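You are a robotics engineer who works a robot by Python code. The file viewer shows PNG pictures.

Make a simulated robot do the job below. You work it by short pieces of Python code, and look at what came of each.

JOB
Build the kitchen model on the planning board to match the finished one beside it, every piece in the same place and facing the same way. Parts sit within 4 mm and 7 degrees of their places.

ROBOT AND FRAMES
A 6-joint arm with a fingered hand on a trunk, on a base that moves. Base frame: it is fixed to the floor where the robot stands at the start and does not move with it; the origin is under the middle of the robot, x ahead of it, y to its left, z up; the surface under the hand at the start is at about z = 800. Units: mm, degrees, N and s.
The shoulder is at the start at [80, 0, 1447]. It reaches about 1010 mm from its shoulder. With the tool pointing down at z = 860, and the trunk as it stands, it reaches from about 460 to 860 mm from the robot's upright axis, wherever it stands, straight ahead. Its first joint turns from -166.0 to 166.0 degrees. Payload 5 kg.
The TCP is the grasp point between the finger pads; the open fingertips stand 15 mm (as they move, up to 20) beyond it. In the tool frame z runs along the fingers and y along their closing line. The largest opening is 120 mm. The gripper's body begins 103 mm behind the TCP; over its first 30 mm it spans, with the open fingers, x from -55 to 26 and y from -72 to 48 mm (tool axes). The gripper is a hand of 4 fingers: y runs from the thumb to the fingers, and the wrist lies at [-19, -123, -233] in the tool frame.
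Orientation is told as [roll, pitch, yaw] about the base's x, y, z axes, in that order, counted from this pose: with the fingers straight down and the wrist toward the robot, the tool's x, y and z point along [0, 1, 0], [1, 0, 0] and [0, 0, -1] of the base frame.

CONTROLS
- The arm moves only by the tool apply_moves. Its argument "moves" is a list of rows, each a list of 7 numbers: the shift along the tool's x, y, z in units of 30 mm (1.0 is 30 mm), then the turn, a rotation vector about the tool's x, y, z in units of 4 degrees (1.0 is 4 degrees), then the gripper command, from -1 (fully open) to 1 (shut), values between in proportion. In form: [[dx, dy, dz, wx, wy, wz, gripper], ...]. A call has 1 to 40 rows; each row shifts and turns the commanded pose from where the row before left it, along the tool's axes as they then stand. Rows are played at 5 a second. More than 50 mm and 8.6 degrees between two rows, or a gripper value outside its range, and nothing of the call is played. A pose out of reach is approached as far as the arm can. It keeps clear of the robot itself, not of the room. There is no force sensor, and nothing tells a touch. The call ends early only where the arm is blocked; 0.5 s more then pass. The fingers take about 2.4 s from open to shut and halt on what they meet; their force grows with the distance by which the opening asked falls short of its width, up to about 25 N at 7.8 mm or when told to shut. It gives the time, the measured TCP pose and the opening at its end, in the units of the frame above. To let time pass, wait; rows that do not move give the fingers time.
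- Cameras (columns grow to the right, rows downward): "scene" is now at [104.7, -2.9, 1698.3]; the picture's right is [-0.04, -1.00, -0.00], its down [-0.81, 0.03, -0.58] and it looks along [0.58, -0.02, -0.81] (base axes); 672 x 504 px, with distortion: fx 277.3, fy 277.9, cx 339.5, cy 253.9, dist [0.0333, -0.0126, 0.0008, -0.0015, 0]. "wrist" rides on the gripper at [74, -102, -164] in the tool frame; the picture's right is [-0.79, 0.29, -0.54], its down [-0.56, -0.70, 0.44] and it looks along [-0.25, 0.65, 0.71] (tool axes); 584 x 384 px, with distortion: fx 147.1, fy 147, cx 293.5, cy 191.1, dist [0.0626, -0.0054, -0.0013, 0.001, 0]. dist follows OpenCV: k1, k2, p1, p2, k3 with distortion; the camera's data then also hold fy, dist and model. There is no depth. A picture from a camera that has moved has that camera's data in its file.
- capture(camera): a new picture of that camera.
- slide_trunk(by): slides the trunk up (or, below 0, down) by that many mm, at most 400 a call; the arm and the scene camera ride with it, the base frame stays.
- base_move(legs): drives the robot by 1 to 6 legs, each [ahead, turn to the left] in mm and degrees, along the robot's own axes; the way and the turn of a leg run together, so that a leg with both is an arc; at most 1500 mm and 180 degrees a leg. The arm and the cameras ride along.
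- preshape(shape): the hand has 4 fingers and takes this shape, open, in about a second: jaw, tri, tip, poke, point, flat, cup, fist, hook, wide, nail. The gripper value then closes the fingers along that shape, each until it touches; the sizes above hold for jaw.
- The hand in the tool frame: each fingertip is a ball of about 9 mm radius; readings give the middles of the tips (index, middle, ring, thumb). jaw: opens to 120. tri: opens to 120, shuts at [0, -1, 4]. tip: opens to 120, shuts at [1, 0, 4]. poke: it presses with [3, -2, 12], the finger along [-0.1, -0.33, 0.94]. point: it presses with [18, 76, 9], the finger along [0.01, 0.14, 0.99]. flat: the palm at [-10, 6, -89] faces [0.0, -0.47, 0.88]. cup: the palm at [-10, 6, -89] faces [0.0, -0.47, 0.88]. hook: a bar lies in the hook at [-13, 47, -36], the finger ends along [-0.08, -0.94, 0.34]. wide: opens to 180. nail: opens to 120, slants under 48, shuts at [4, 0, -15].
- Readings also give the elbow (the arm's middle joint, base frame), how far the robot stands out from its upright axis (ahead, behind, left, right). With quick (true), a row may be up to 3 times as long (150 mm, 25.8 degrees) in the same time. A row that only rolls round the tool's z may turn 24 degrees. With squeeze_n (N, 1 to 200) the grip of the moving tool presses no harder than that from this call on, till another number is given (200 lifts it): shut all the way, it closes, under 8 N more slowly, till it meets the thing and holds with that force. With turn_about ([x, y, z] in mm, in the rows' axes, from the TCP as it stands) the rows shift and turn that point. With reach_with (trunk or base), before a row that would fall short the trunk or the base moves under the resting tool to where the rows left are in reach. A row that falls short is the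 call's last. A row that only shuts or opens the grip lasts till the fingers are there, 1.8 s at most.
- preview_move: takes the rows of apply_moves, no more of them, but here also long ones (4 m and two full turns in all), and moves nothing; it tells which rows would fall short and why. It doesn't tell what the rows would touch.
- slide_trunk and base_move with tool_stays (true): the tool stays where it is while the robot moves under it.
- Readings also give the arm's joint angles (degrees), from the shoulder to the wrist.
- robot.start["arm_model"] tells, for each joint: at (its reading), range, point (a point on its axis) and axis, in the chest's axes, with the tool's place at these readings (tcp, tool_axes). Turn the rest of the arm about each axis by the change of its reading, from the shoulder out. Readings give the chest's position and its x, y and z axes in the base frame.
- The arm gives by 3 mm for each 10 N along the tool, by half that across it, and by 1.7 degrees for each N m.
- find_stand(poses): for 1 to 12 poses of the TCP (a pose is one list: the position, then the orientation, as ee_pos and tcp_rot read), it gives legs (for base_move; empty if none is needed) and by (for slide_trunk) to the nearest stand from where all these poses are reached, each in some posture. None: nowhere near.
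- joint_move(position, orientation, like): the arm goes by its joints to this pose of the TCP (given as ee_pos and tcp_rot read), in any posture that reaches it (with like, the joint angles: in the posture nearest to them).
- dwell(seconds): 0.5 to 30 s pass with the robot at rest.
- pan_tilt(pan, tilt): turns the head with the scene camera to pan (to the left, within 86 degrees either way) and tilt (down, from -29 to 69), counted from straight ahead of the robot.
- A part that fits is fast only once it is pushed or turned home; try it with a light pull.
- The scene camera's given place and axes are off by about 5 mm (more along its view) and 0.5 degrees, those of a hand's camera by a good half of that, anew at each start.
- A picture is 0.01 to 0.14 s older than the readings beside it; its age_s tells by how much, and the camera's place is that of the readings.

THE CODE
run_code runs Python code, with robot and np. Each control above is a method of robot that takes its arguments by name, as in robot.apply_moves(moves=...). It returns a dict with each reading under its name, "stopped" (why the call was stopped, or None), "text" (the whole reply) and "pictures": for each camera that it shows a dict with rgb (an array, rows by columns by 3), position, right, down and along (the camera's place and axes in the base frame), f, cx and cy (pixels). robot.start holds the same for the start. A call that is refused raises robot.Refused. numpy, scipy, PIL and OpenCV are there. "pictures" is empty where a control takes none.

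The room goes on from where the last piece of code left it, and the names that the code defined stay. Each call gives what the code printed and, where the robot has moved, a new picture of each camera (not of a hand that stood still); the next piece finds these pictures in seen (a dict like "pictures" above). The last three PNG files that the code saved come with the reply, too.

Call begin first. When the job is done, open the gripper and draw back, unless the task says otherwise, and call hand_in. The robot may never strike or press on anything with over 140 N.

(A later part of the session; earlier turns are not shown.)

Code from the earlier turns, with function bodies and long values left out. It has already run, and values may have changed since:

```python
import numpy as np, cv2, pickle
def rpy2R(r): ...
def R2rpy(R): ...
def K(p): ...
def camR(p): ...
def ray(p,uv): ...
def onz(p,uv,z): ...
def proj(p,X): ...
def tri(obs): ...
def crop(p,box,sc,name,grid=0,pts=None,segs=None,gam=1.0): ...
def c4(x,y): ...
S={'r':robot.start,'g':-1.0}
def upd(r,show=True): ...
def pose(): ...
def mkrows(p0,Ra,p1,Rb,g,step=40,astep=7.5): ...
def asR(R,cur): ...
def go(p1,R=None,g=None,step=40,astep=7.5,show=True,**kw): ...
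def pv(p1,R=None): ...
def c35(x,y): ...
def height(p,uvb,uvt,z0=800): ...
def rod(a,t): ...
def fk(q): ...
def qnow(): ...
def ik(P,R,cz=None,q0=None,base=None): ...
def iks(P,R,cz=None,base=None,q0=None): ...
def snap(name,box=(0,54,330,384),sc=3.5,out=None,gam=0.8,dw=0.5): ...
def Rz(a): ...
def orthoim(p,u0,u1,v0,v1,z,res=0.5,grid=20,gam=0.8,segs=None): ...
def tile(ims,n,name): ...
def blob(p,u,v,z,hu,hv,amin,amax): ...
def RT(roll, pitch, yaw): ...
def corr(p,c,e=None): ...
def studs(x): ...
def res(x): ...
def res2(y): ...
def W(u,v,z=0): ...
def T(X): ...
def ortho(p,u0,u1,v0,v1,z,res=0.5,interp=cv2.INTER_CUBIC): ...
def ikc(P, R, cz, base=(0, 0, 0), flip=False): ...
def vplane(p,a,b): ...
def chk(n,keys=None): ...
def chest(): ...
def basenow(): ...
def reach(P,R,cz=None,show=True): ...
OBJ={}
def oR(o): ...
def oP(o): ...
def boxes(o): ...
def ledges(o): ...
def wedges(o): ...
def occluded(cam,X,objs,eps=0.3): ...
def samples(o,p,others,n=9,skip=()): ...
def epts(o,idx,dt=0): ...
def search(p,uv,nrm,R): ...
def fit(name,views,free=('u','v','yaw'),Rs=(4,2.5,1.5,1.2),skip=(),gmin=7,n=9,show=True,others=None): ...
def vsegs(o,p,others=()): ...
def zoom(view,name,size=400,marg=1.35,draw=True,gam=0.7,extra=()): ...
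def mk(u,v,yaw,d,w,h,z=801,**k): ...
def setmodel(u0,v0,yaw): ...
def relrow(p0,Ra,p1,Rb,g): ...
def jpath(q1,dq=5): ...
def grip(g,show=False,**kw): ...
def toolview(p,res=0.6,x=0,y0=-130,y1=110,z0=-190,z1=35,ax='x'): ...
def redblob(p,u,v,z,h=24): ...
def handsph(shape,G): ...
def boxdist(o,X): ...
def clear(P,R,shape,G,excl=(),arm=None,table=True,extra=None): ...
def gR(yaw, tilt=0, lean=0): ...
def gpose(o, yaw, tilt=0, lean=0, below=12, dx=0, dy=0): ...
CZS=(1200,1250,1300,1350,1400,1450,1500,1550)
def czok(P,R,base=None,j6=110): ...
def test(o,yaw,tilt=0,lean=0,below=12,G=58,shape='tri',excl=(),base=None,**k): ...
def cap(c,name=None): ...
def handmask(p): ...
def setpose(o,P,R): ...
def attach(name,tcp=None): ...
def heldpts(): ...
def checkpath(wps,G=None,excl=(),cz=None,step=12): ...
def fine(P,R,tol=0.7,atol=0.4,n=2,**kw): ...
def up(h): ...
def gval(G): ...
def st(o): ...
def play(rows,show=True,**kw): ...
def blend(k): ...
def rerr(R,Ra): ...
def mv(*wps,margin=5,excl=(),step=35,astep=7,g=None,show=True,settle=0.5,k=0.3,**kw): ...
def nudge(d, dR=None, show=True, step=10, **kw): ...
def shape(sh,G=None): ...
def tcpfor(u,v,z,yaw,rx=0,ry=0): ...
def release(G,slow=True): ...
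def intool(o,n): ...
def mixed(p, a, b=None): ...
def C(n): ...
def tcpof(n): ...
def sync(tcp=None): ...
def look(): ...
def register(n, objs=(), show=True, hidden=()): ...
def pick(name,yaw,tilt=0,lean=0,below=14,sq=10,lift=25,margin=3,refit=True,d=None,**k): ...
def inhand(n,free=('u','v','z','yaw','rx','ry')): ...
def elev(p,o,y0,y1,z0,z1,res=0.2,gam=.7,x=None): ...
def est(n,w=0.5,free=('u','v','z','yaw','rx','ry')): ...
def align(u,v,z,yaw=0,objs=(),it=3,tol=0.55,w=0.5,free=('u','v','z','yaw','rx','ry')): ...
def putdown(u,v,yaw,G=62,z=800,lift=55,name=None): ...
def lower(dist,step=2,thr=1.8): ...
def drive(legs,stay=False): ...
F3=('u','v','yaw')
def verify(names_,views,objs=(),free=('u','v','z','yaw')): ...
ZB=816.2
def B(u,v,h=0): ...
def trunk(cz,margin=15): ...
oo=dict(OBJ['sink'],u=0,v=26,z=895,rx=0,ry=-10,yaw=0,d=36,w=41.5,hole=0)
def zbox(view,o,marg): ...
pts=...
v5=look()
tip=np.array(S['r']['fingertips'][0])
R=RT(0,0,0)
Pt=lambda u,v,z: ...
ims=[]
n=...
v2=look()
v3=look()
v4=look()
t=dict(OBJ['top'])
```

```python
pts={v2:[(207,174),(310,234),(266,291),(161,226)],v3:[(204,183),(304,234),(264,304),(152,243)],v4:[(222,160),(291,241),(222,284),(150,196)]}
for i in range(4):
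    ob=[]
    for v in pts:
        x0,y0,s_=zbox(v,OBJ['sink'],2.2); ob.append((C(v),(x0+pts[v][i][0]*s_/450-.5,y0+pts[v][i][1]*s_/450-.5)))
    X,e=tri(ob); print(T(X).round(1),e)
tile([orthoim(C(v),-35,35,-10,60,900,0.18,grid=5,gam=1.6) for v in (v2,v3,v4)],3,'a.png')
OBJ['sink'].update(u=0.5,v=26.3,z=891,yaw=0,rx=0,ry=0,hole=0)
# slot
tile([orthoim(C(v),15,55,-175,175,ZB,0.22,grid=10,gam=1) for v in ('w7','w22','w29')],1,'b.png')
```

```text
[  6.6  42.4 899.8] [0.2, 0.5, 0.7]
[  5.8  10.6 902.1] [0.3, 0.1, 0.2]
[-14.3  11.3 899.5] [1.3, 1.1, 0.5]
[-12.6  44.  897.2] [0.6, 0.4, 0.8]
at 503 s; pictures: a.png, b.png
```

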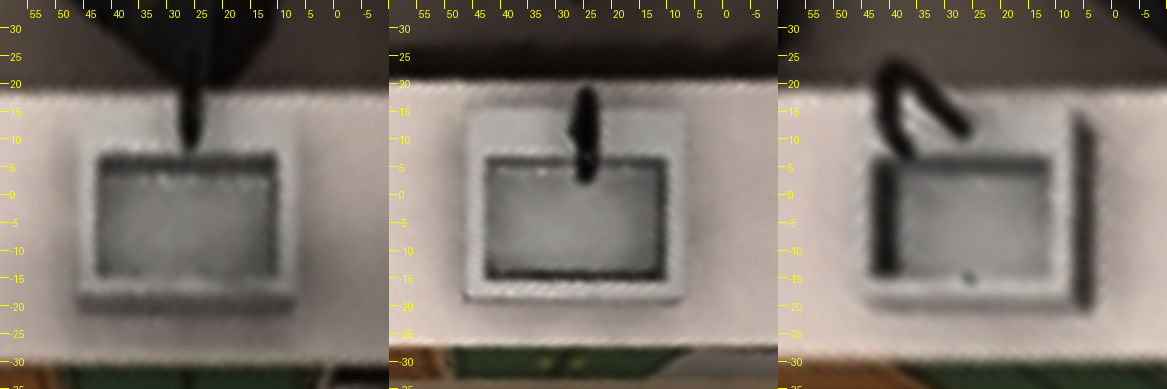

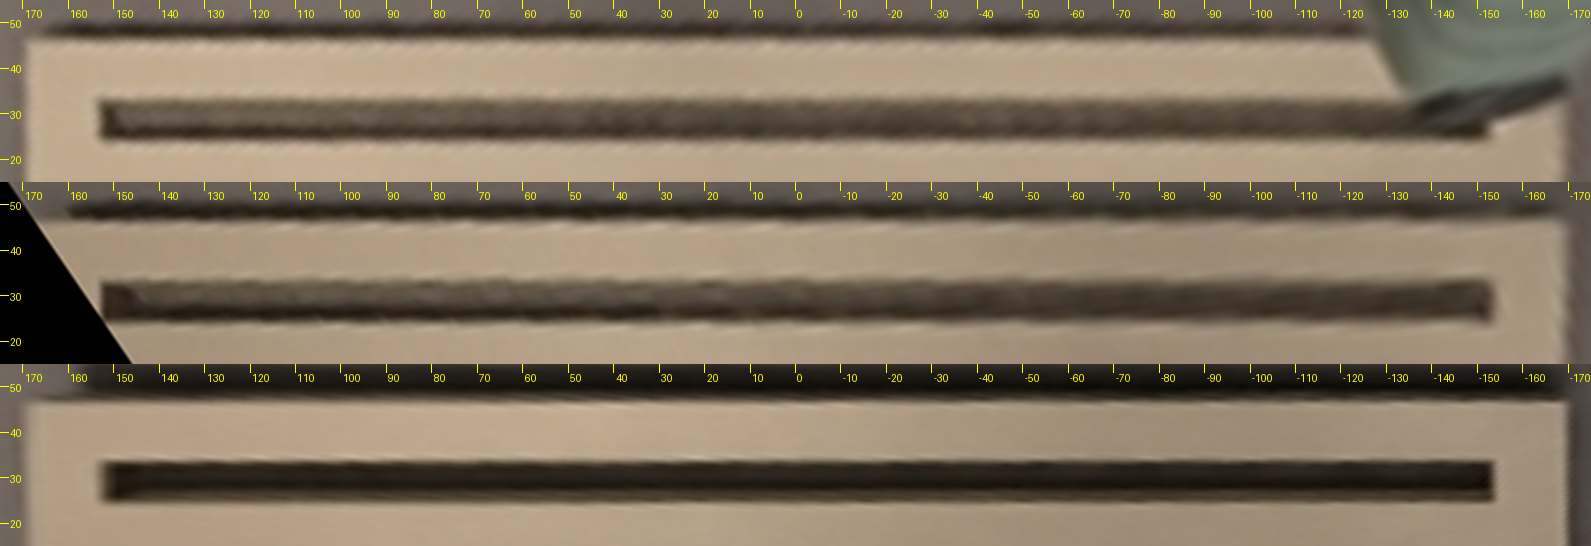

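```python
def czok(P,R,base=None,j6=110):
    out=[]
    for cz in CZS:
        q,e,pts=ikc(P,R,cz,base or basenow())
        if e<.5 and abs(q[4])<j6 and 12<q[2]<143 and abs(q[5])<165 and q[1]>-14: out.append((cz,q,pts))
    return out
OBJ['sink']['h']=32
fit('fridge',['w18','w11','w13','w14',v4,'w182','w161'],F3,Rs=(3,2,1.2),n=15)
for a in [(0,0,0),(0,-10,0),(0,10,0)]: test('fridge',*a,below=16,G=60)
for a in [(0,0,0),(0,10,0),(0,15,0),(90,0,0)]: test('tall',*a,below=14,G=58)
for v in (127.5,-127.5):
    sp=dict(OBJ['tall'],u=0,v=v,z=ZB,yaw=0)
    for a in [(0,0,0),(0,10,0),(0,15,0),(90,0,0),(90,-15,0)]: test(sp,*a,below=14,excl=('tall',))
```

```text
fridge {'u': -173.9, 'v': 254.1, 'yaw': 93.3} n 276 views 6 med 0.28
fridge (0, 0, 0) tri clear [(82.2, 'bisl'), (141.4, 'board'), (151.0, 'table')] cz (1450, 1550)
fridge (0, -10, 0) tri clear [(82.2, 'bisl'), (141.4, 'board'), (149.1, 'table')] cz (1400, 1550)
fridge (0, 10, 0) tri clear [(80.3, 'bisl'), (141.4, 'board'), (149.1, 'table')] cz (1450, 1550)
tall (0, 0, 0) tri clear [(-5.5, 'mwall'), (4.5, 'mcabs'), (12.2, 'mfridge')] cz (1400, 1550)
tall (0, 10, 0) tri clear [(-6.1, 'mwall'), (3.7, 'mcabs'), (16.2, 'mfridge')] cz (1350, 1550)
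tall (0, 15, 0) tri clear [(-7.8, 'mwall'), (3.2, 'mcabs'), (17.1, 'mfridge')] cz (1350, 1550)
tall (90, 0, 0) tri clear [(11.1, 'wall'), (23.8, 'mwall'), (35.1, 'mfridge')] cz (1250, 1550)
 (0, 0, 0) tri clear [(80.4, 'top'), (81.8, 'sink'), (85.2, 'obase')] cz (1350, 1550)
 (0, 10, 0) tri clear [(78.6, 'top'), (80.9, 'sink'), (83.4, 'obase')] cz (1350, 1550)
 (0, 15, 0) tri clear [(77.7, 'top'), (80.5, 'sink'), (82.5, 'obase')] cz (1300, 1550)
 (90, 0, 0) tri clear [(59.9, 'sink'), (78.2, 'top'), (83.0, 'obase')] cz (1450, 1550)
 (90, -15, 0) tri clear [(59.9, 'sink'), (78.2, 'top'), (83.0, 'obase')] cz (1400, 1550)
 (0, 0, 0) tri clear [(80.7, 'top'), (81.6, 'mwall'), (85.4, 'oven')] cz (1350, 1550)
 (0, 10, 0) tri clear [(72.5, 'mwall'), (82.6, 'top'), (83.5, 'mcabs')] cz (1350, 1550)
 (0, 15, 0) tri clear [(67.5, 'mwall'), (79.0, 'mcabs'), (83.1, 'top')] cz (1350, 1550)
 (90, 0, 0) tri clear [(59.0, 'mwall'), (69.0, 'mcabs'), (78.2, 'top')] cz None
 (90, -15, 0) tri clear [(58.9, 'mwall'), (68.7, 'mcabs'), (75.4, 'top')] cz (1500, 1550)
at 503 s; pictures: none, as the robot has not moved
```

```python
mv((W(-40,50,1040),RT(0,0,20))); shape('tri',62); trunk(1540)
P,R=gpose(OBJ['fridge'],0,0,0,16)
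mv((W(-120,200,1040),RT(0,0,60)),(P+up(50),R))
n=look(); o=dict(OBJ['fridge']); fit(o,[n,'w18','w11',v4,'w182'],('u','v','yaw','h','d','w'),Rs=(3,2,1.2),n=15,others=[]); fit('fridge',[n],F3,Rs=(3,2,1.2),n=15); print(S['r']['joint angles'])
tile([zoom(n,'fridge',500,1.5),zoom('w182','fridge',500,1.2)],2,'a.png')
```

```text
at [ -38.9   49.7 1040.2] err [ 1.1 -0.3  0.2] [ 0.2 -0.  -0.2] gap 67.9 clr [(25.8, 'sink'), (47.9, 'top')] j6 88
at [-174.8  253.9 1012.9] err [-0.9 -0.2 -2.6] [-0.5 -0.   0.1] gap 62.0 clr [(27.7, 'fridge'), (104.2, 'sink')] j6 99
 {'u': -172.9, 'v': 253.4, 'yaw': 95.3, 'h': 173.5, 'd': 46.5, 'w': 49.5} n 351 views 5 med 0.16
fridge {'u': -174.3, 'v': 248.4, 'yaw': 99.4} n 98 views 1 med 0.3
[-25.3, 4.1, 0.0, 111.8, 34.0, -98.7, -57.4]
at 514 s; pictures: scene, wrist, a.png
```

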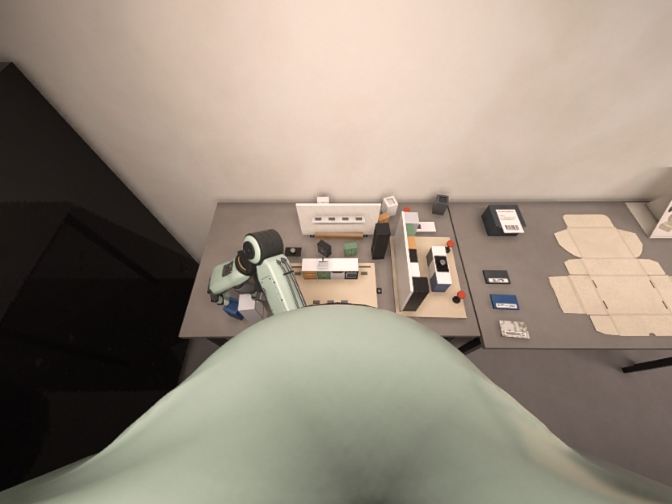

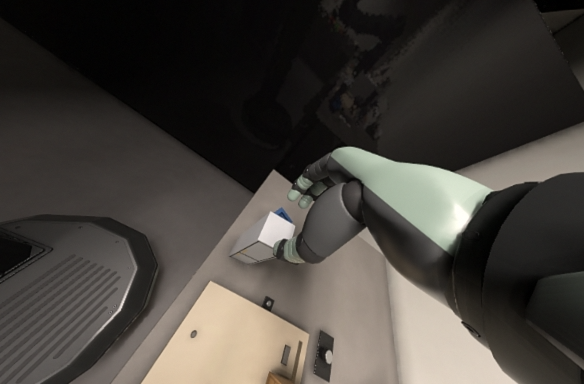

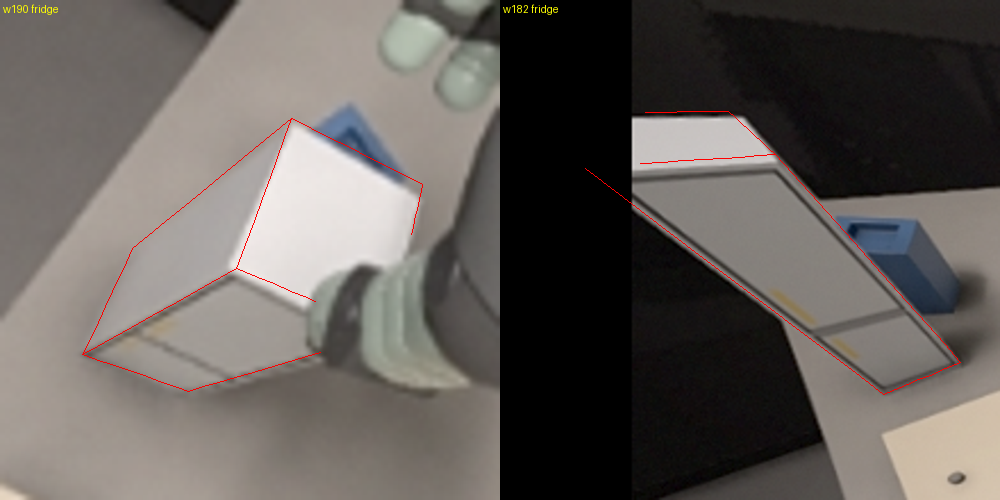

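```python
NOTTOP=(0,2,4,6,8,9,10,11)
OBJ['fridge'].update(u=-173,v=253,yaw=95,h=175); OBJ['tall']['h']=175
o=dict(OBJ['fridge']); fit(o,[n,'w18',v4,'w182','w161'],('u','v','yaw','h'),Rs=(2.5,1.5,1.2),n=15,others=[],skip=NOTTOP)
fit('fridge',[n],F3,Rs=(2.5,1.5,1.2),n=15,skip=NOTTOP); a=zoom(n,'fridge',450,1.3)
P,R=gpose(OBJ['fridge'],0,0,0,16); P=P+R@[0,1,0]
mv((P,R),margin=3,step=12)
grip(1,squeeze_n=12); upd(robot.dwell(seconds=0.6),False); print(S['r']['finger_gap'],S['r']['fingertips'])
n1=look(); attach('fridge',tcpof(n1)); b=zoom(n1,'fridge',450,1.3)
nudge([0,0,25],step=6); n=look(); inhand(n)
tile([a,b,zoom(n,'fridge',450,1.3)],3,'a.png')
```

```text
{'u': -172.8, 'v': 252.1, 'yaw': 97.2, 'h': 172.9} n 143 views 4 med 0.28
fridge {'u': -174.6, 'v': 250.9, 'yaw': 95.6} n 36 views 1 med 0.1
at [-175.2  253.5  963.7] err [-0.5  1.6  0.2] [-0.1  0.2  0.1] gap 62.0 clr [(5.0, 'fridge'), (80.5, 'bisl')] j6 97
42.7 [[11.3, 28.7, 5.3], [-10.9, 29.6, 4.8], [-33.1, -7.1, -74.3], [0.4, -32.9, 2.6]]
nudge [-175.2  252.9  988.6] err [-0.3  0.5  0. ] [-0.1  0.1  0. ] gap 42.4
held model {'u': -174.2, 'v': 251.1, 'z': 825.6, 'yaw': 95.5, 'rx': -0.0, 'ry': -0.0} fit {'u': -169.5, 'v': 252.8, 'z': 810.2, 'yaw': 97.9, 'rx': 0.6, 'ry': 2.3}
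at 520 s; pictures: scene, wrist, a.png
```

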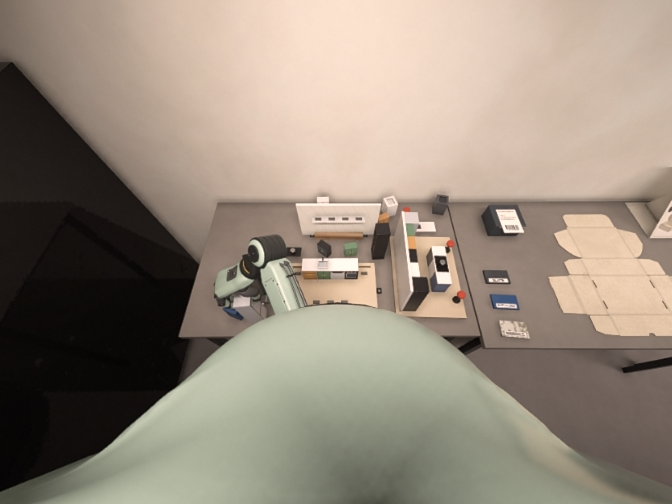

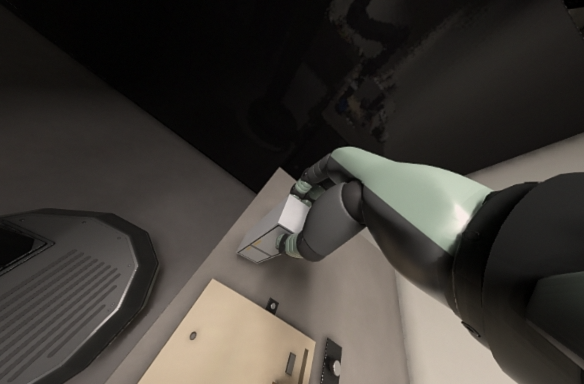

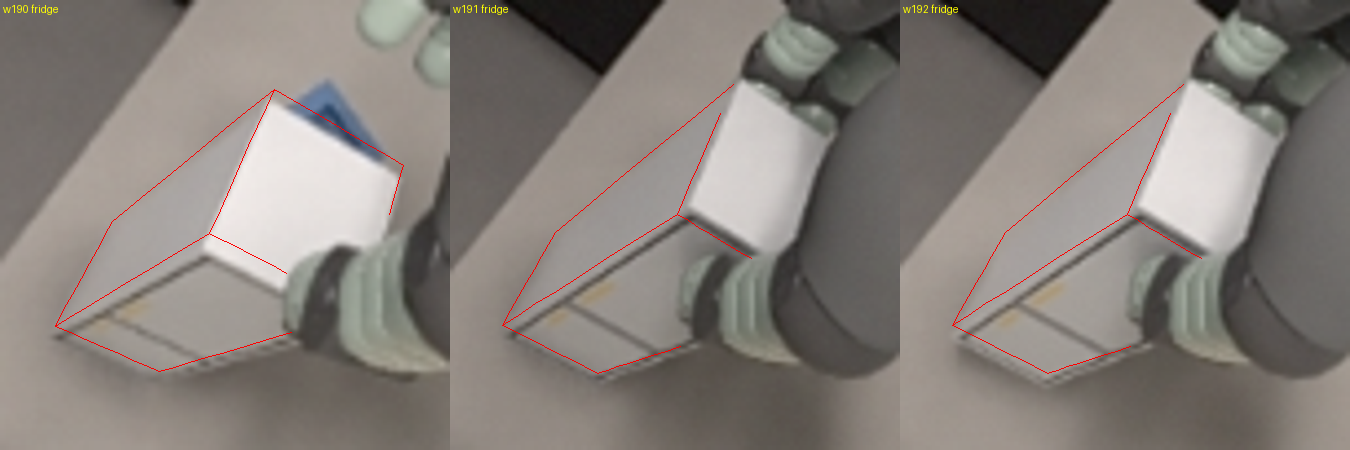

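```python
o=OBJ['fridge']; fit('fridge',[n],('u','v','yaw','rx','ry'),Rs=(3,2,1.2),n=15); attach('fridge',tcpof(n)); a=zoom(n,'fridge',450,1.3)
mv(tcpfor(-150,230,845,80),tcpfor(-80,130,845,10),tcpfor(-68,-60,840,0),astep=5,step=25)
n=look(); register(n); q=inhand(n,('u','v','yaw','rx','ry'))
tile([a,zoom(n,'fridge',450,1.3),zoom(n,q,450,1.3)],3,'a.png')
```

```text
fridge {'u': -171.0, 'v': 248.9, 'yaw': 97.3, 'rx': -0.4, 'ry': 1.0} n 76 views 1 med 0.17
at [ -66.1  -58.8 1004. ] err [ 0.3 -0.1  0.6] [-0.3 -0.1  0.3] gap 41.9 clr [(18.1, 'top'), (19.3, 'oven')] j6 95
reg w193 ['i0', 'i1', 'i2', 's0', 's1'] 0 [-0.1 -0.3 -0.3] [ 0.02 -0.02  0.08]
held model {'u': -67.9, 'v': -60.5, 'z': 839.9, 'yaw': 0.2, 'rx': -0.3, 'ry': -0.1} fit {'u': -68.1, 'v': -56.9, 'z': 839.9, 'yaw': -0.4, 'rx': 0.8, 'ry': -0.4}
at 526 s; pictures: scene, wrist, a.png
```

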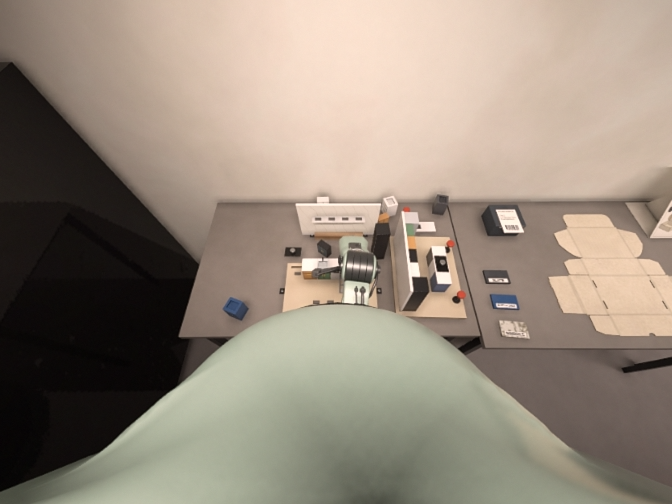

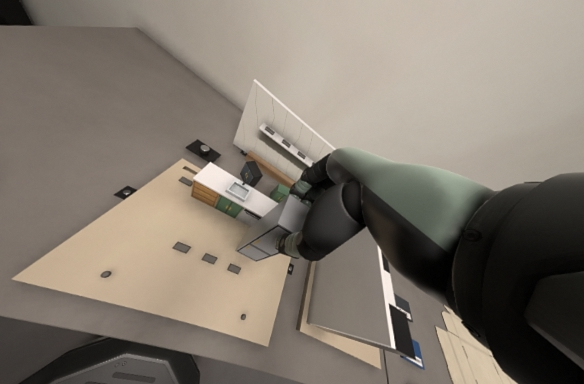

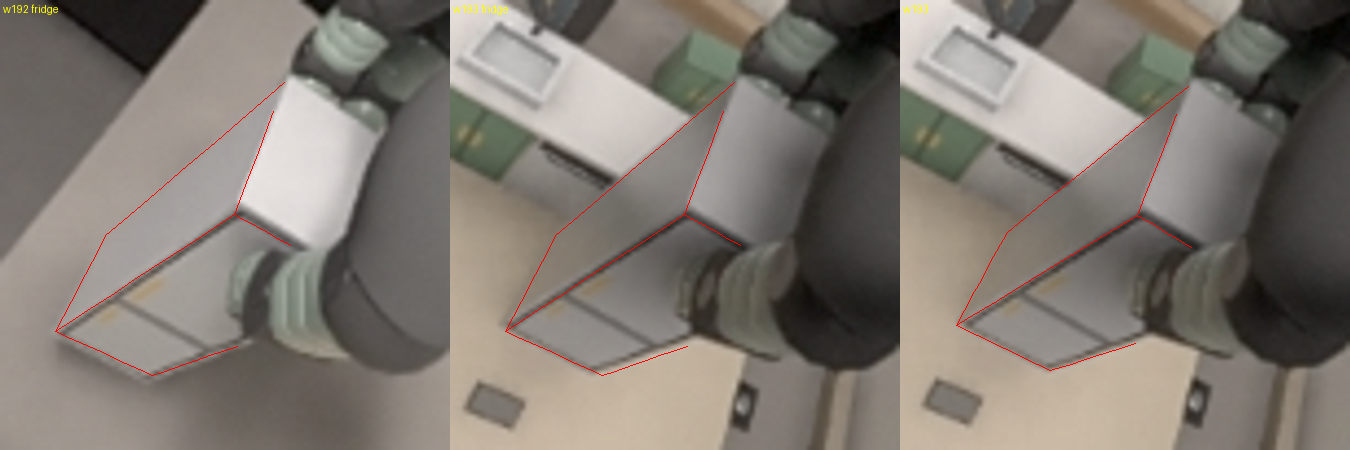

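```python
F5=('u','v','yaw','rx','ry')
def realign(u,v,z,yaw=0,objs=(),it=3,tol=0.6,free=F5,Rs=(2,1.2),skip=(),atol=0.6):
    nm=S['held'][0]
    for i in range(it+1):
        n=look();register(n,objs,show=False);fit(nm,[n],free,Rs=Rs,n=17,skip=skip,show=False);tc=tcpof(n);attach(nm,tc);o=OBJ[nm];print('  now',st(o))
        d=np.array([u-o['u'],v-o['v'],z-o['z']]);da=np.array([-o['rx'],-o['ry'],(yaw-o['yaw']+180)%360-180])
        if (np.abs(d[:2]).max()<tol and abs(d[2])<1.3 and np.abs(da).max()<atol+.3) or i==it: break
        da[np.abs(da)<atol]=0
        P,R=tcpfor(u,v,z,o['yaw']+da[2],o['rx']+da[0],o['ry']+da[1]);nudge(T(P)-T(tc[0]),rerr(R,tc[1]),show=False,step=5)
    return n
OBJ['fridge'].update(q); attach('fridge',tcpof(n))
mv(tcpfor(-68,-135,835,0),tcpfor(0,-135,830,0),step=15)
n=realign(0,-131,ZB+8,it=1); a=zoom(n,'fridge',550,1.3)
n=realign(-0.3,-127.8,ZB+6.5,it=2)
tile([a,zoom(n,'fridge',550,1.3)],2,'a.png')
```

```text
at [   2.1 -133.1  992.4] err [-0.3  0.9 -1. ] [ 0.2  0.1 -0.3] gap 41.1 clr [(8.7, 'oven'), (9.4, 'top')] j6 78
  now {'u': -0.9, 'v': -134.6, 'z': 829.8, 'yaw': -0.2, 'rx': 0.0, 'ry': 0.0}
  now {'u': -0.6, 'v': -131.5, 'z': 824.1, 'yaw': -0.2, 'rx': -0.0, 'ry': 0.1}
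  now {'u': -0.6, 'v': -131.6, 'z': 824.2, 'yaw': -0.4, 'rx': -0.0, 'ry': 0.1}
  now {'u': -0.1, 'v': -126.7, 'z': 822.4, 'yaw': -0.2, 'rx': 0.1, 'ry': 0.0}
  now {'u': 0.2, 'v': -126.5, 'z': 822.9, 'yaw': -0.3, 'rx': 0.6, 'ry': -0.1}
at 533 s; pictures: scene, wrist, a.png
```

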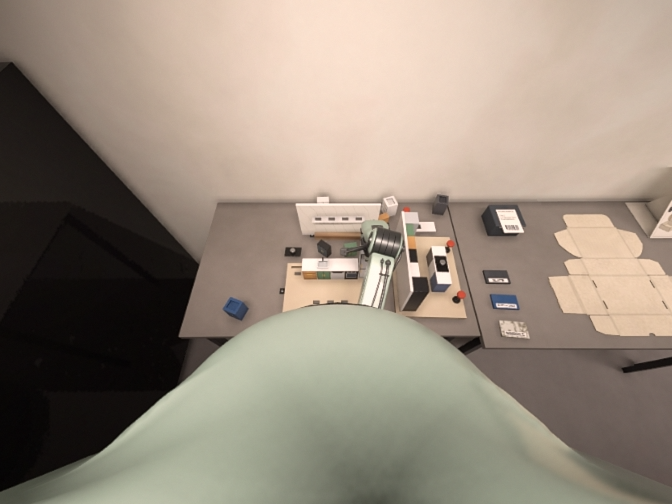

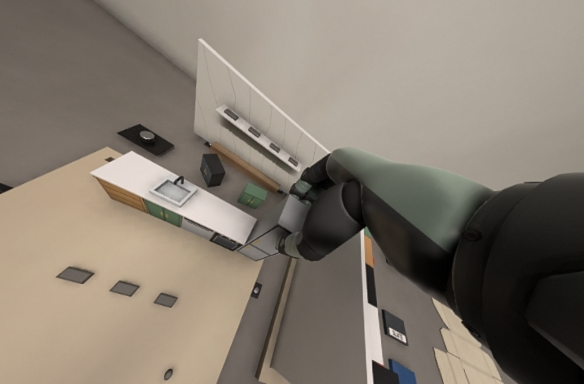

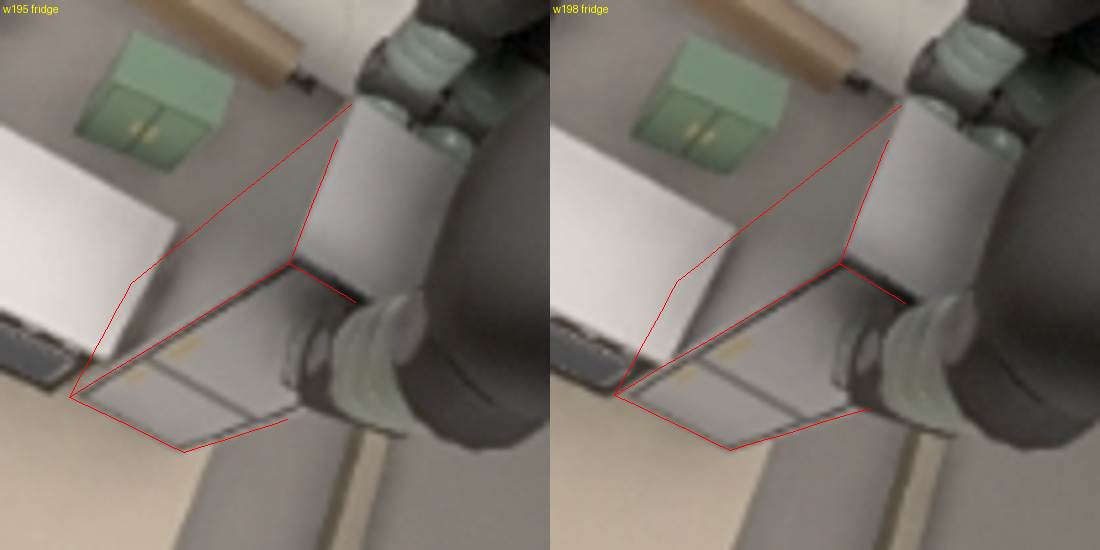

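```python
nudge([-0.3,-0.6,0]); lag=lower(9,2,2.2); print(T(pose()[0]))
n=look(); register(n,show=False); q=inhand(n,F5); zoom(n,q,500,1.3).save('a.png')
```

```text
nudge [   2.2 -128.3  985.4] err [-0.9 -0.4 -1. ] [ 0.1  0.1 -0.2] gap 42.0
  lowered (travel, lag) [(-1.1, 0.9), (-1.9, 2.1), (-2.3, 3.7)]
[   2.22849439 -128.09300931  983.1       ]
held model {'u': -0.3, 'v': -126.9, 'z': 820.0, 'yaw': -0.3, 'rx': 0.5, 'ry': -0.1} fit {'u': 0.1, 'v': -126.4, 'z': 820.0, 'yaw': -0.9, 'rx': 0.9, 'ry': -0.3}
at 537 s; pictures: scene, wrist, a.png
```

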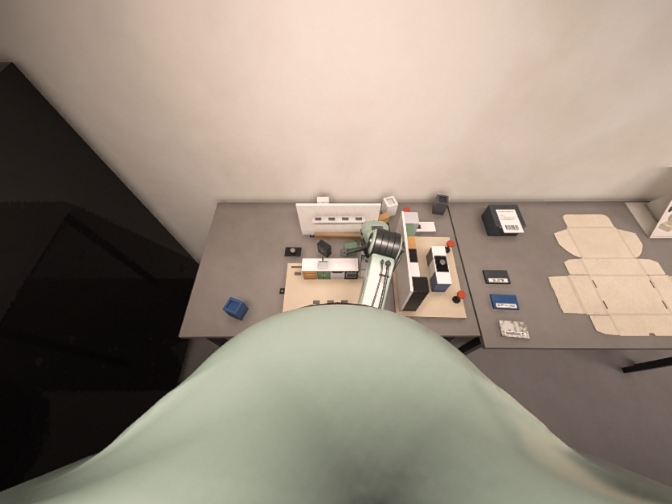

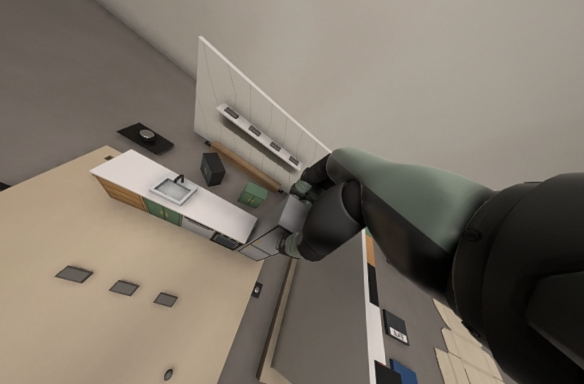

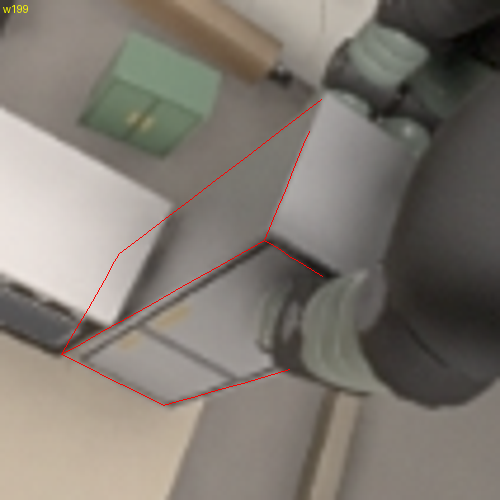

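```python
fr=dict(u=0,v=0,yaw=0,d=48.6)
ims=[elev(C(v),fr,-170,-60,800,900,0.2,gam=.8) for v in ('w195','w198',n)]
ims+=[orthoim(C(v),-60,40,-170,-60,820,0.2,grid=10) for v in ('w198',n)]
ims.append(elev(C('w11'),OBJ['fridge']|dict(u=-172.5,v=250,yaw=96),-55,55,785,885,0.2))
tile(ims,3,'a.png')
```

```text
at 537 s; pictures: a.png
```

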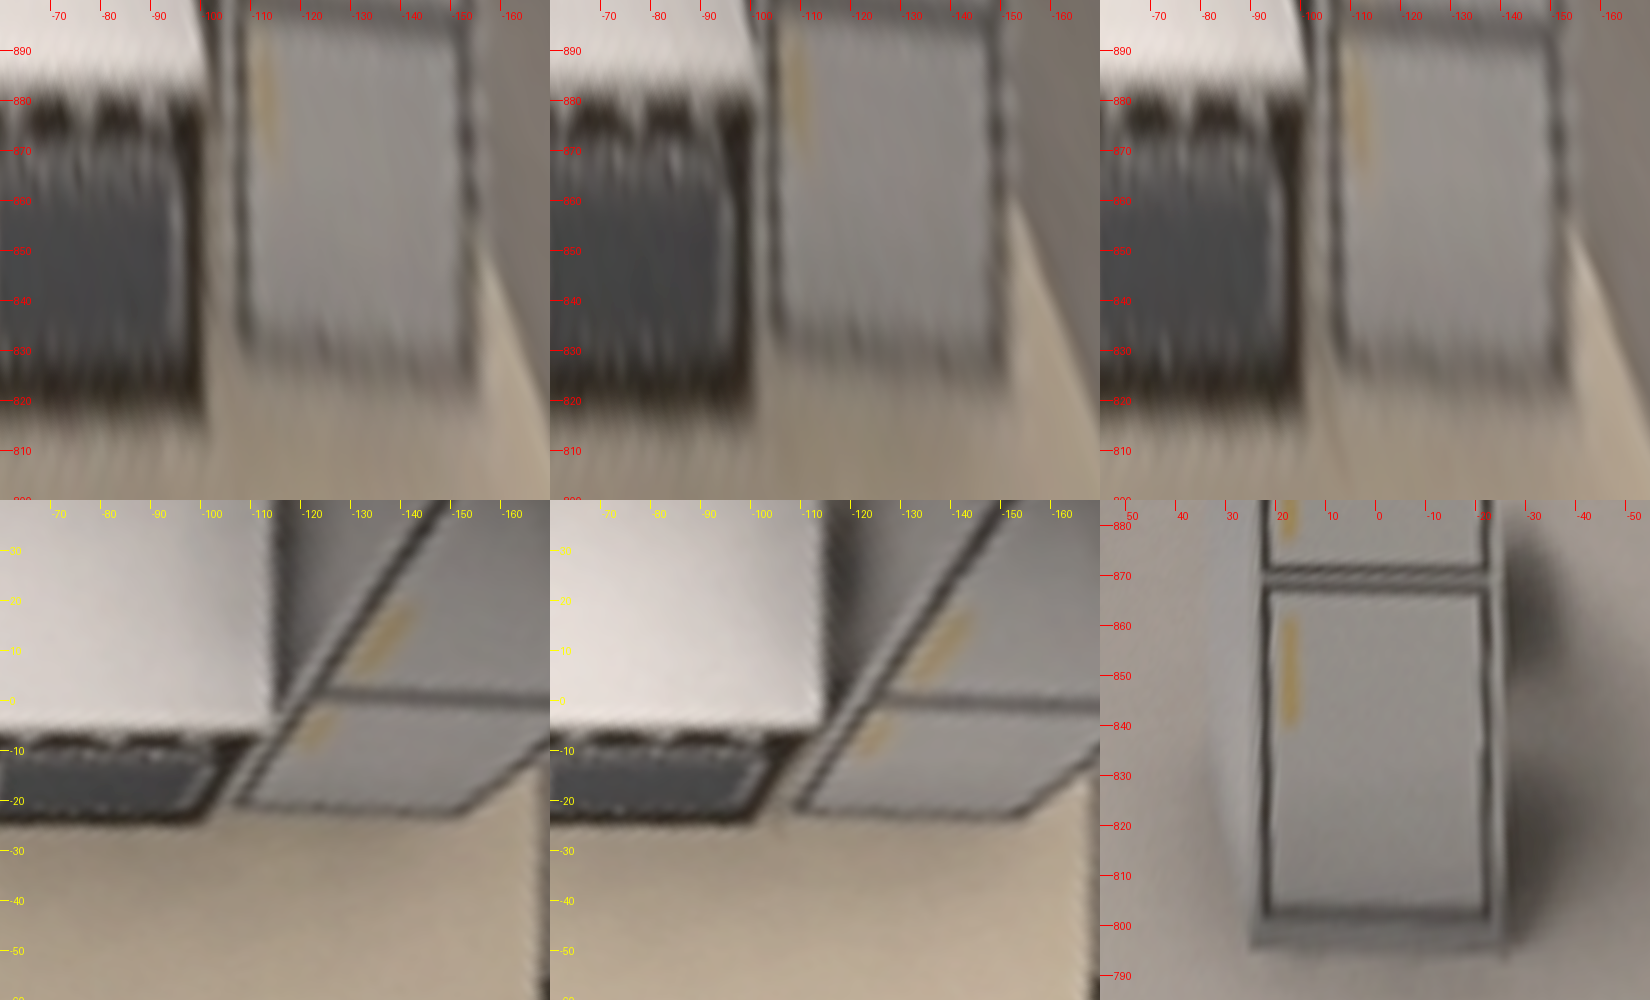

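```python
nudge([0,0,6]); nudge([-0.8,1.5,0],[0,0,1.3]); n=look(); register(n,show=False)
ims=[elev(C(n),fr,-170,-60,800,900,0.25,gam=.8),orthoim(C(n),-60,40,-170,-60,823,0.25,grid=10)]
lag=lower(9,2,2.2); print(T(pose()[0]))
n=look(); register(n,show=False); ims+=[elev(C(n),fr,-170,-60,800,900,0.25,gam=.8),orthoim(C(n),-60,40,-170,-60,817,0.25,grid=10)]
tile(ims,4,'a.png')
```

```text
nudge [   2.6 -128.1  986.2] err [-0.4 -0.1 -0.2] [ 0.1  0.1 -0.2] gap 42.2
nudge [   0.8 -126.4  985.5] err [-1.4  0.  -0.9] [ 0.   0.3 -0. ] gap 42.2
  lowered (travel, lag) [(-1.2, 0.8), (-4.2, -0.2), (-5.4, 0.6), (-6.4, 1.6), (-7.1, 2.9)]
[   1.91042252 -125.79543879  978.4       ]
at 544 s; pictures: scene, wrist, a.png
```

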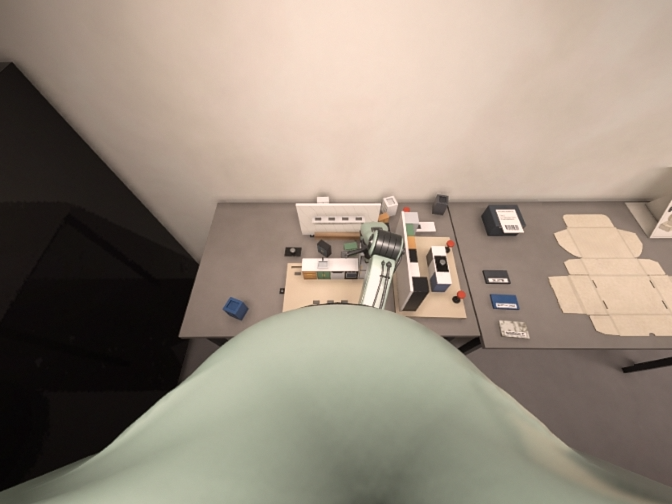

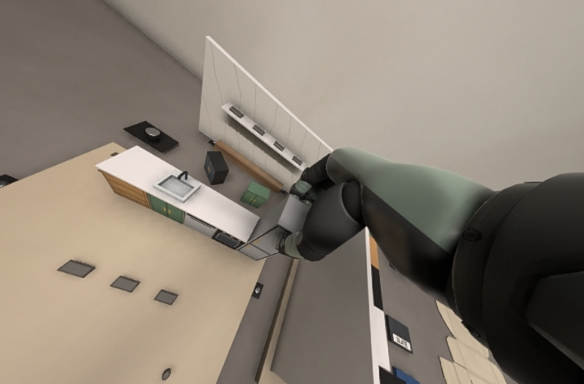

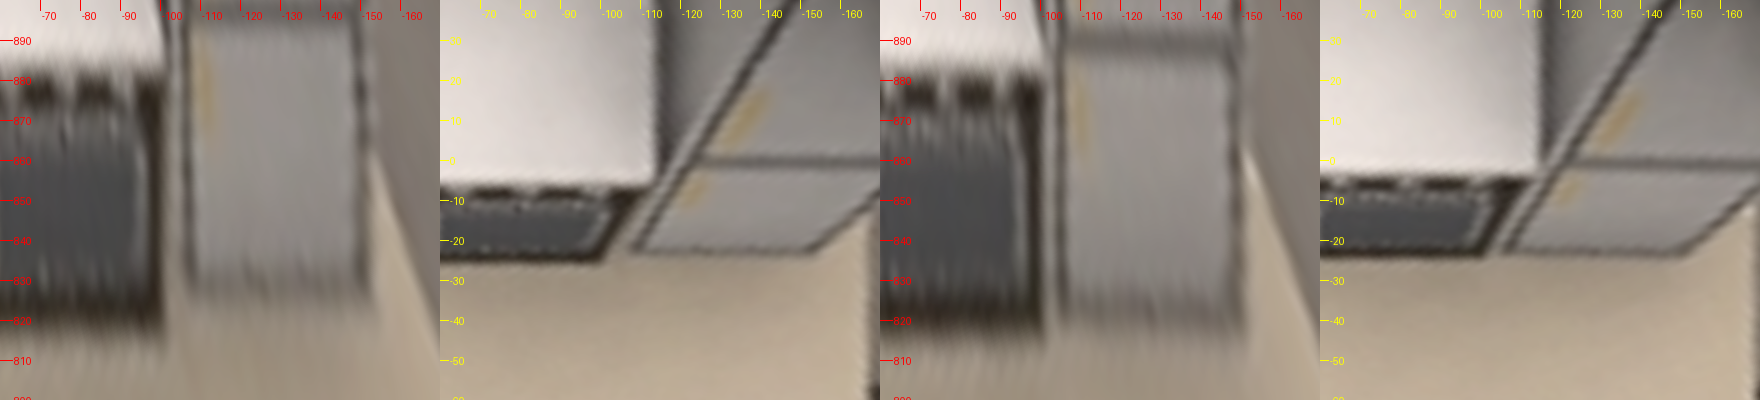

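```python
nudge([0,0,2],show=False); release(60); nudge([0,0,45],step=15,show=False); v1=look()
mv((W(30,-150,1045),RT(0,0,0))); v2=look()
OBJ['fridge'].update(u=0,v=-127,z=ZB,yaw=0,rx=0,ry=0)
for v in (v1,v2): register(v,['top'],show=False)
fit('fridge',[v1,v2],('u','v','yaw','h'),Rs=(2,1.2),n=15,skip=NOTTOP)
P,R=gpose(OBJ['tall'],90,0,0,15)
mv((P+up(80),R),P+up(45))
n=look(); o=dict(OBJ['tall']); fit(o,[n,v1,v2,'w21','w29'],('u','v','yaw','h'),Rs=(2,1.2),n=15,others=[OBJ['fridge']]); fit('tall',[n],F3,Rs=(2,1.2),n=15)
tile([zoom(v2,'fridge',450,1.5),zoom(n,'tall',450,1.3,gam=.5)],2,'a.png')
```

```text
at [  27.6 -151.2 1044.7] err [-2.4 -1.2 -0.3] [ 0.1 -0.1  0. ] gap 59.8 clr [(25.6, 'fridge'), (47.7, 'tall')] j6 84
fridge {'u': -1.0, 'v': -127.2, 'yaw': -0.0, 'h': 178.6} n 102 views 2 med 0.13
at [  96.2 -186.6 1010.2] err [0.7 0.3 0.7] [-0.2  0.1 -0.1] gap 59.8 clr [(23.1, 'tall'), (24.4, 'wall')] j6 83
 {'u': 95.5, 'v': -186.8, 'yaw': -87.8, 'h': 176.4} n 307 views 5 med 0.16
tall {'u': 96.0, 'v': -187.1, 'yaw': -88.2} n 116 views 1 med 0.17
at 552 s; pictures: scene, wrist, a.png
```

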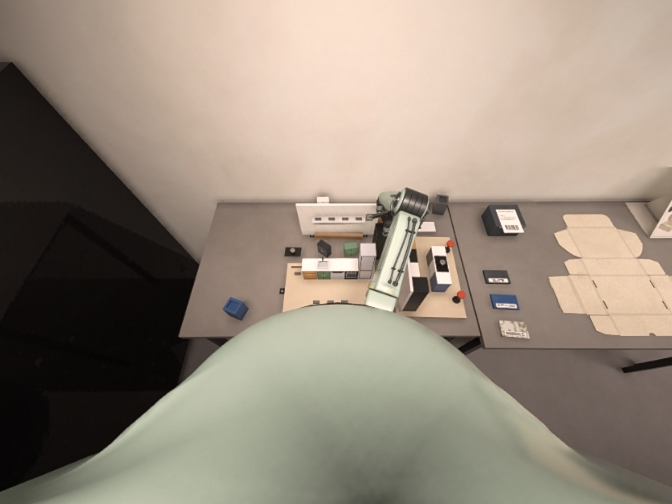

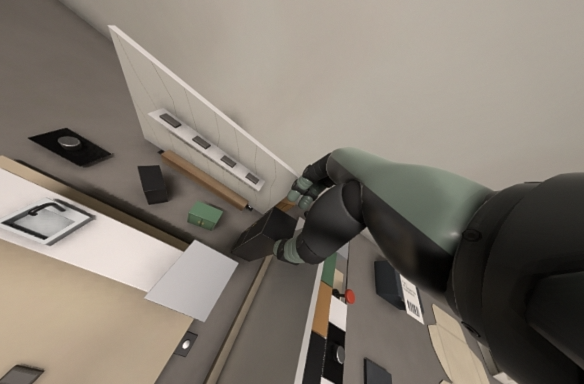

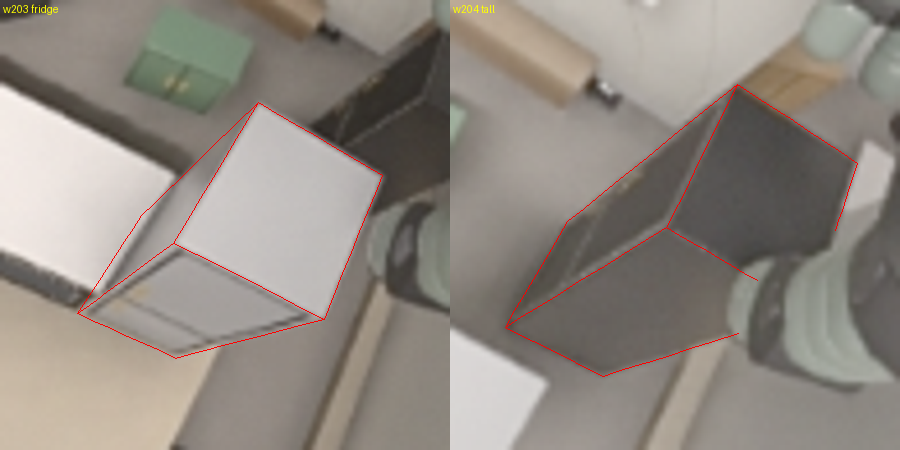

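```python
OBJ['fridge']['h']=177; OBJ['tall']['h']=177; fit('tall',[n],F3,Rs=(2,1.2),n=15)
n=pick('tall',90,0,0,16,sq=12,refit=False)
mv(tcpfor(92,-186,885,-88),tcpfor(90,240,885,-88),step=25)
mv(tcpfor(20,280,860,-60),tcpfor(0,280,830,-25),astep=5,step=25)
n=look(); q=inhand(n,F5); zoom(n,q,450,1.3,gam=.5).save('a.png')
```

```text
tall {'u': 95.6, 'v': -186.8, 'yaw': -88.2} n 116 views 1 med 0.24
at [  95.8 -187.6  965.7] err [-0.8 -0.9  0.2] [-0.   0.2  0. ] gap 59.8 clr [(3.4, 'tall'), (9.8, 'wall')] j6 73
tall {'u': 96.0, 'v': -187.1, 'yaw': -88.1} n 60 views 1 med 0.09
gap 43.6 tips [[11.6, 29.7, 4.9], [-11.1, 31.5, 4.8], [-33.1, -6.4, -76.8], [0.7, -34.6, 4.2]] in tool [ 0.  -0.   4.5]
nudge [  95.4 -186.3  989.2] err [-0.9  0.8 -1.4] [-0.   0.1  0. ] gap 43.3
held model {'u': 96.0, 'v': -186.4, 'z': 823.8, 'yaw': -88.0, 'rx': -0.0, 'ry': -0.0} free fit {'u': 95.4, 'v': -184.4, 'z': 820.6, 'yaw': -88.1, 'rx': -0.7, 'ry': 1.0}
at [  88.8  242.2 1049.8] err [-1.2  2.2 -0.7] [-0.   0.1  0. ] gap 43.3 clr [(27.0, 'dcab'), (27.0, 'gcab')] j6 81
at [ -0.4 280.7 994.7] err [-0.5  0.7 -0.8] [-0.1  0.   0. ] gap 43.8 clr [(30.0, 'table'), (78.5, 'board')] j6 79
held model {'u': 0.1, 'v': 280.9, 'z': 828.8, 'yaw': -24.9, 'rx': -0.1, 'ry': 0.0} fit {'u': 0.1, 'v': 279.8, 'z': 828.8, 'yaw': -25.3, 'rx': 0.0, 'ry': -0.2}
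at 567 s; pictures: scene, wrist, a.png
```

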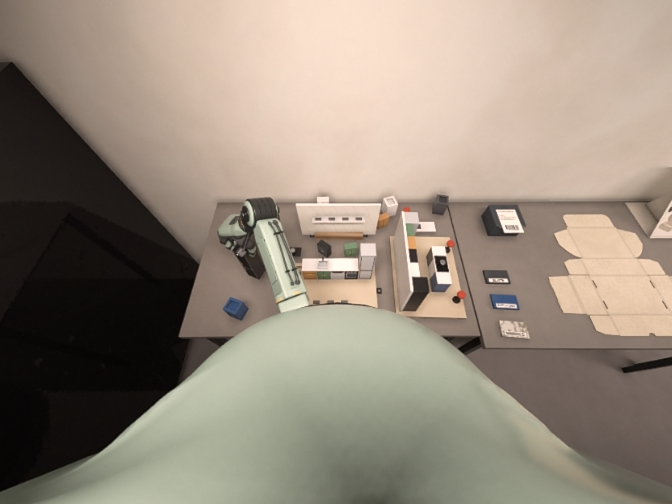

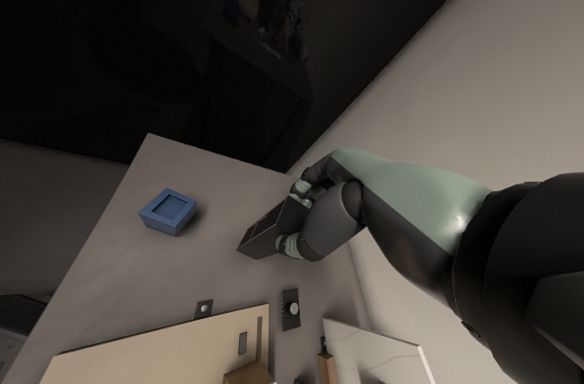

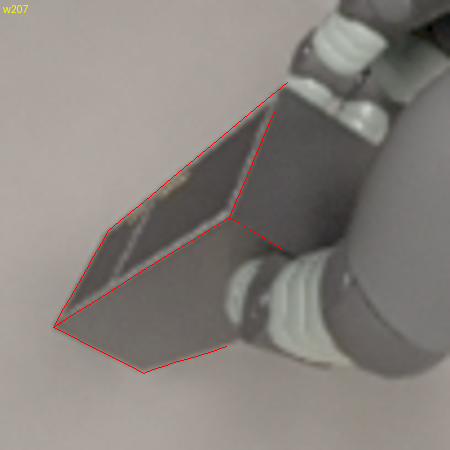

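```python
def est(n,w=0.5,free=F3):
    o=OBJ[S['held'][0]];q=dict(o);fit(q,[n],free,Rs=(2,1.2),n=15,show=False,others=[b for b in OBJ.values() if b is not o])
    e={k:o.get(k,0)*(1-w)+q.get(k,0)*w for k in('u','v','z','yaw','rx','ry')}
    e['yaw']=o['yaw']+float(np.clip(e['yaw']-o['yaw'],-.4,.4))
    print('  est',{k:round(x,1) for k,x in e.items()},'fit-model',[round(q.get(k,0)-o.get(k,0),1) for k in e]);return e
n=putdown(0,280,-25)
P,R=gpose(OBJ['tall'],0,0,0,16); mv((P+up(55),R),astep=5)
n=pick('tall',0,below=16,sq=12)
mv(tcpfor(0,230,835,0),tcpfor(0,135,832,0),step=20)
n=realign(-0.3,131,ZB+8,it=1)
tile([zoom(n,'tall',500,1.3,gam=.5),elev(C(n),fr,60,170,800,900,0.25,gam=.6),orthoim(C(n),-60,40,60,170,824,0.25,grid=10,gam=.6)],3,'a.png')
```

```text
est {'u': 0.4, 'v': 281.4, 'z': 805.6, 'yaw': -25.1, 'rx': -0.0, 'ry': 0.1} fit-model [-0.5, -1.1, 0.0, -0.5, 0.0, 0.0]
  lowered (travel, lag) [(-1.3, 0.9), (-3.0, 1.4), (-5.0, 1.6)]
tall {'u': -1.0, 'v': 279.3, 'yaw': -27.6} n 105 views 1 med 0.26
at [  -2.1  279.6 1020.7] err [-1.1  0.4  0.2] [-0.1 -0.2  0.3] gap 62.1 clr [(29.3, 'tall'), (160.1, 'bisl')] j6 95
tall {'u': 0.6, 'v': 277.5, 'yaw': -22.4} n 96 views 1 med 0.33
at [  0.7 276.4 964.8] err [-0.9 -0.8 -0.7] [ 0.3  0.1 -0.1] gap 62.1 clr [(5.5, 'tall'), (118.3, 'bisl')] j6 92
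tall {'u': 1.0, 'v': 277.7, 'yaw': -22.6} n 75 views 1 med 0.18
gap 42.7 tips [[10.9, 29.4, 4.6], [-11.6, 28.9, 5.0], [-32.9, -5.4, -76.8], [0.4, -33.0, 2.4]] in tool [ 0.2 -0.6  4. ]
nudge [  0.3 275.9 989.7] err [-1.  -1.  -0.6] [ 0.2  0.2 -0.2] gap 42.5
held model {'u': 0.0, 'v': 277.7, 'z': 825.0, 'yaw': -22.6, 'rx': 0.0, 'ry': 0.0} free fit {'u': 1.1, 'v': 277.5, 'z': 820.7, 'yaw': -22.7, 'rx': 0.4, 'ry': 0.2}
at [  0.2 135.  997.4] err [-0.4  0.2  0.4] [-0.2 -0.4 -0.1] gap 40.3 clr [(7.5, 'obase'), (7.5, 'top')] j6 86
  now {'u': 3.6, 'v': 135.9, 'z': 832.6, 'yaw': 0.6, 'rx': 0.1, 'ry': -2.4}
  now {'u': -1.2, 'v': 131.8, 'z': 823.9, 'yaw': -0.2, 'rx': 0.1, 'ry': 0.4}
at 590 s; pictures: scene, wrist, a.png
```

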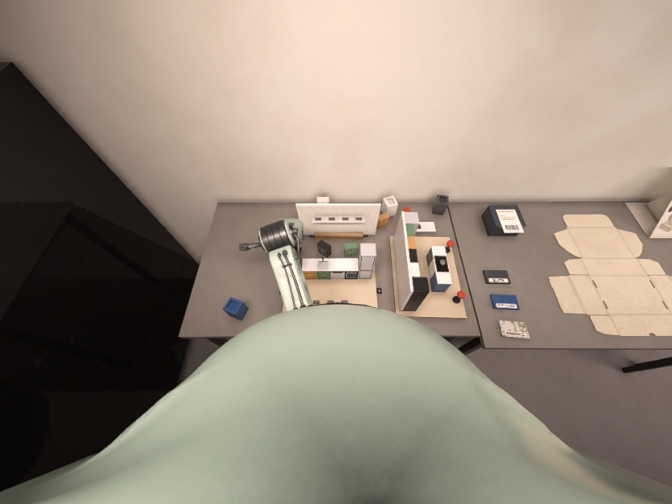

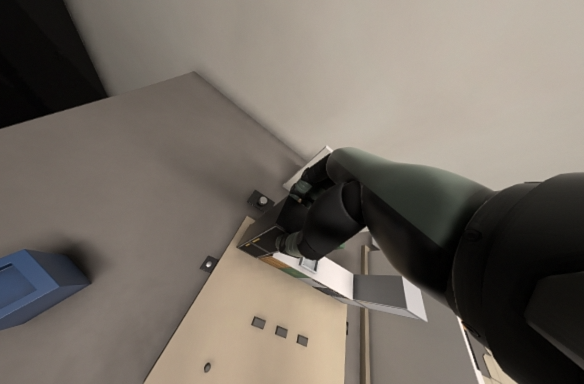

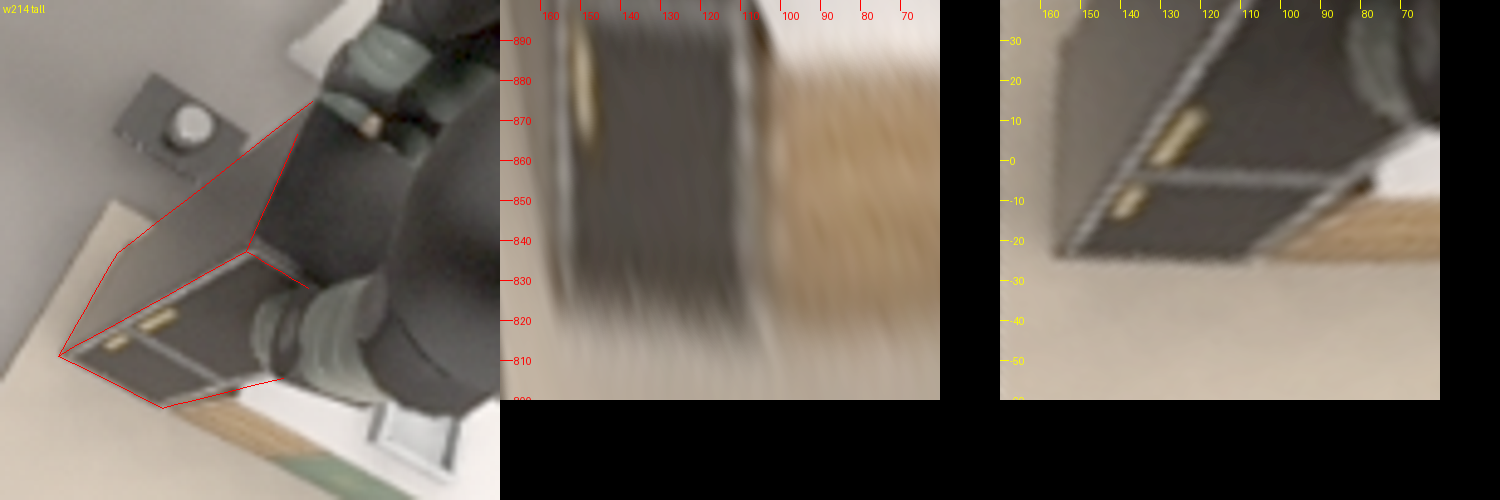

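```python
nudge([0.7,-3.4,-1.5],[0,0,1.1],step=3); n=look(); register(n,show=False); z=OBJ['tall']['z']; print(st('tall'))
ims=[orthoim(C(n),-40,40,90,170,z,0.16,grid=5,gam=.6)]
tile(ims,1,'a.png')
```

```text
nudge [  4.6 127.  986.6] err [ 0.5  0.4 -0.6] [ 0.3  0.1 -0.2] gap 40.2
{'u': -0.6, 'v': 129.1, 'z': 822.3, 'yaw': 0.7, 'rx': 0.6, 'ry': 0.4}
at 592 s; pictures: scene, wrist, a.png
```

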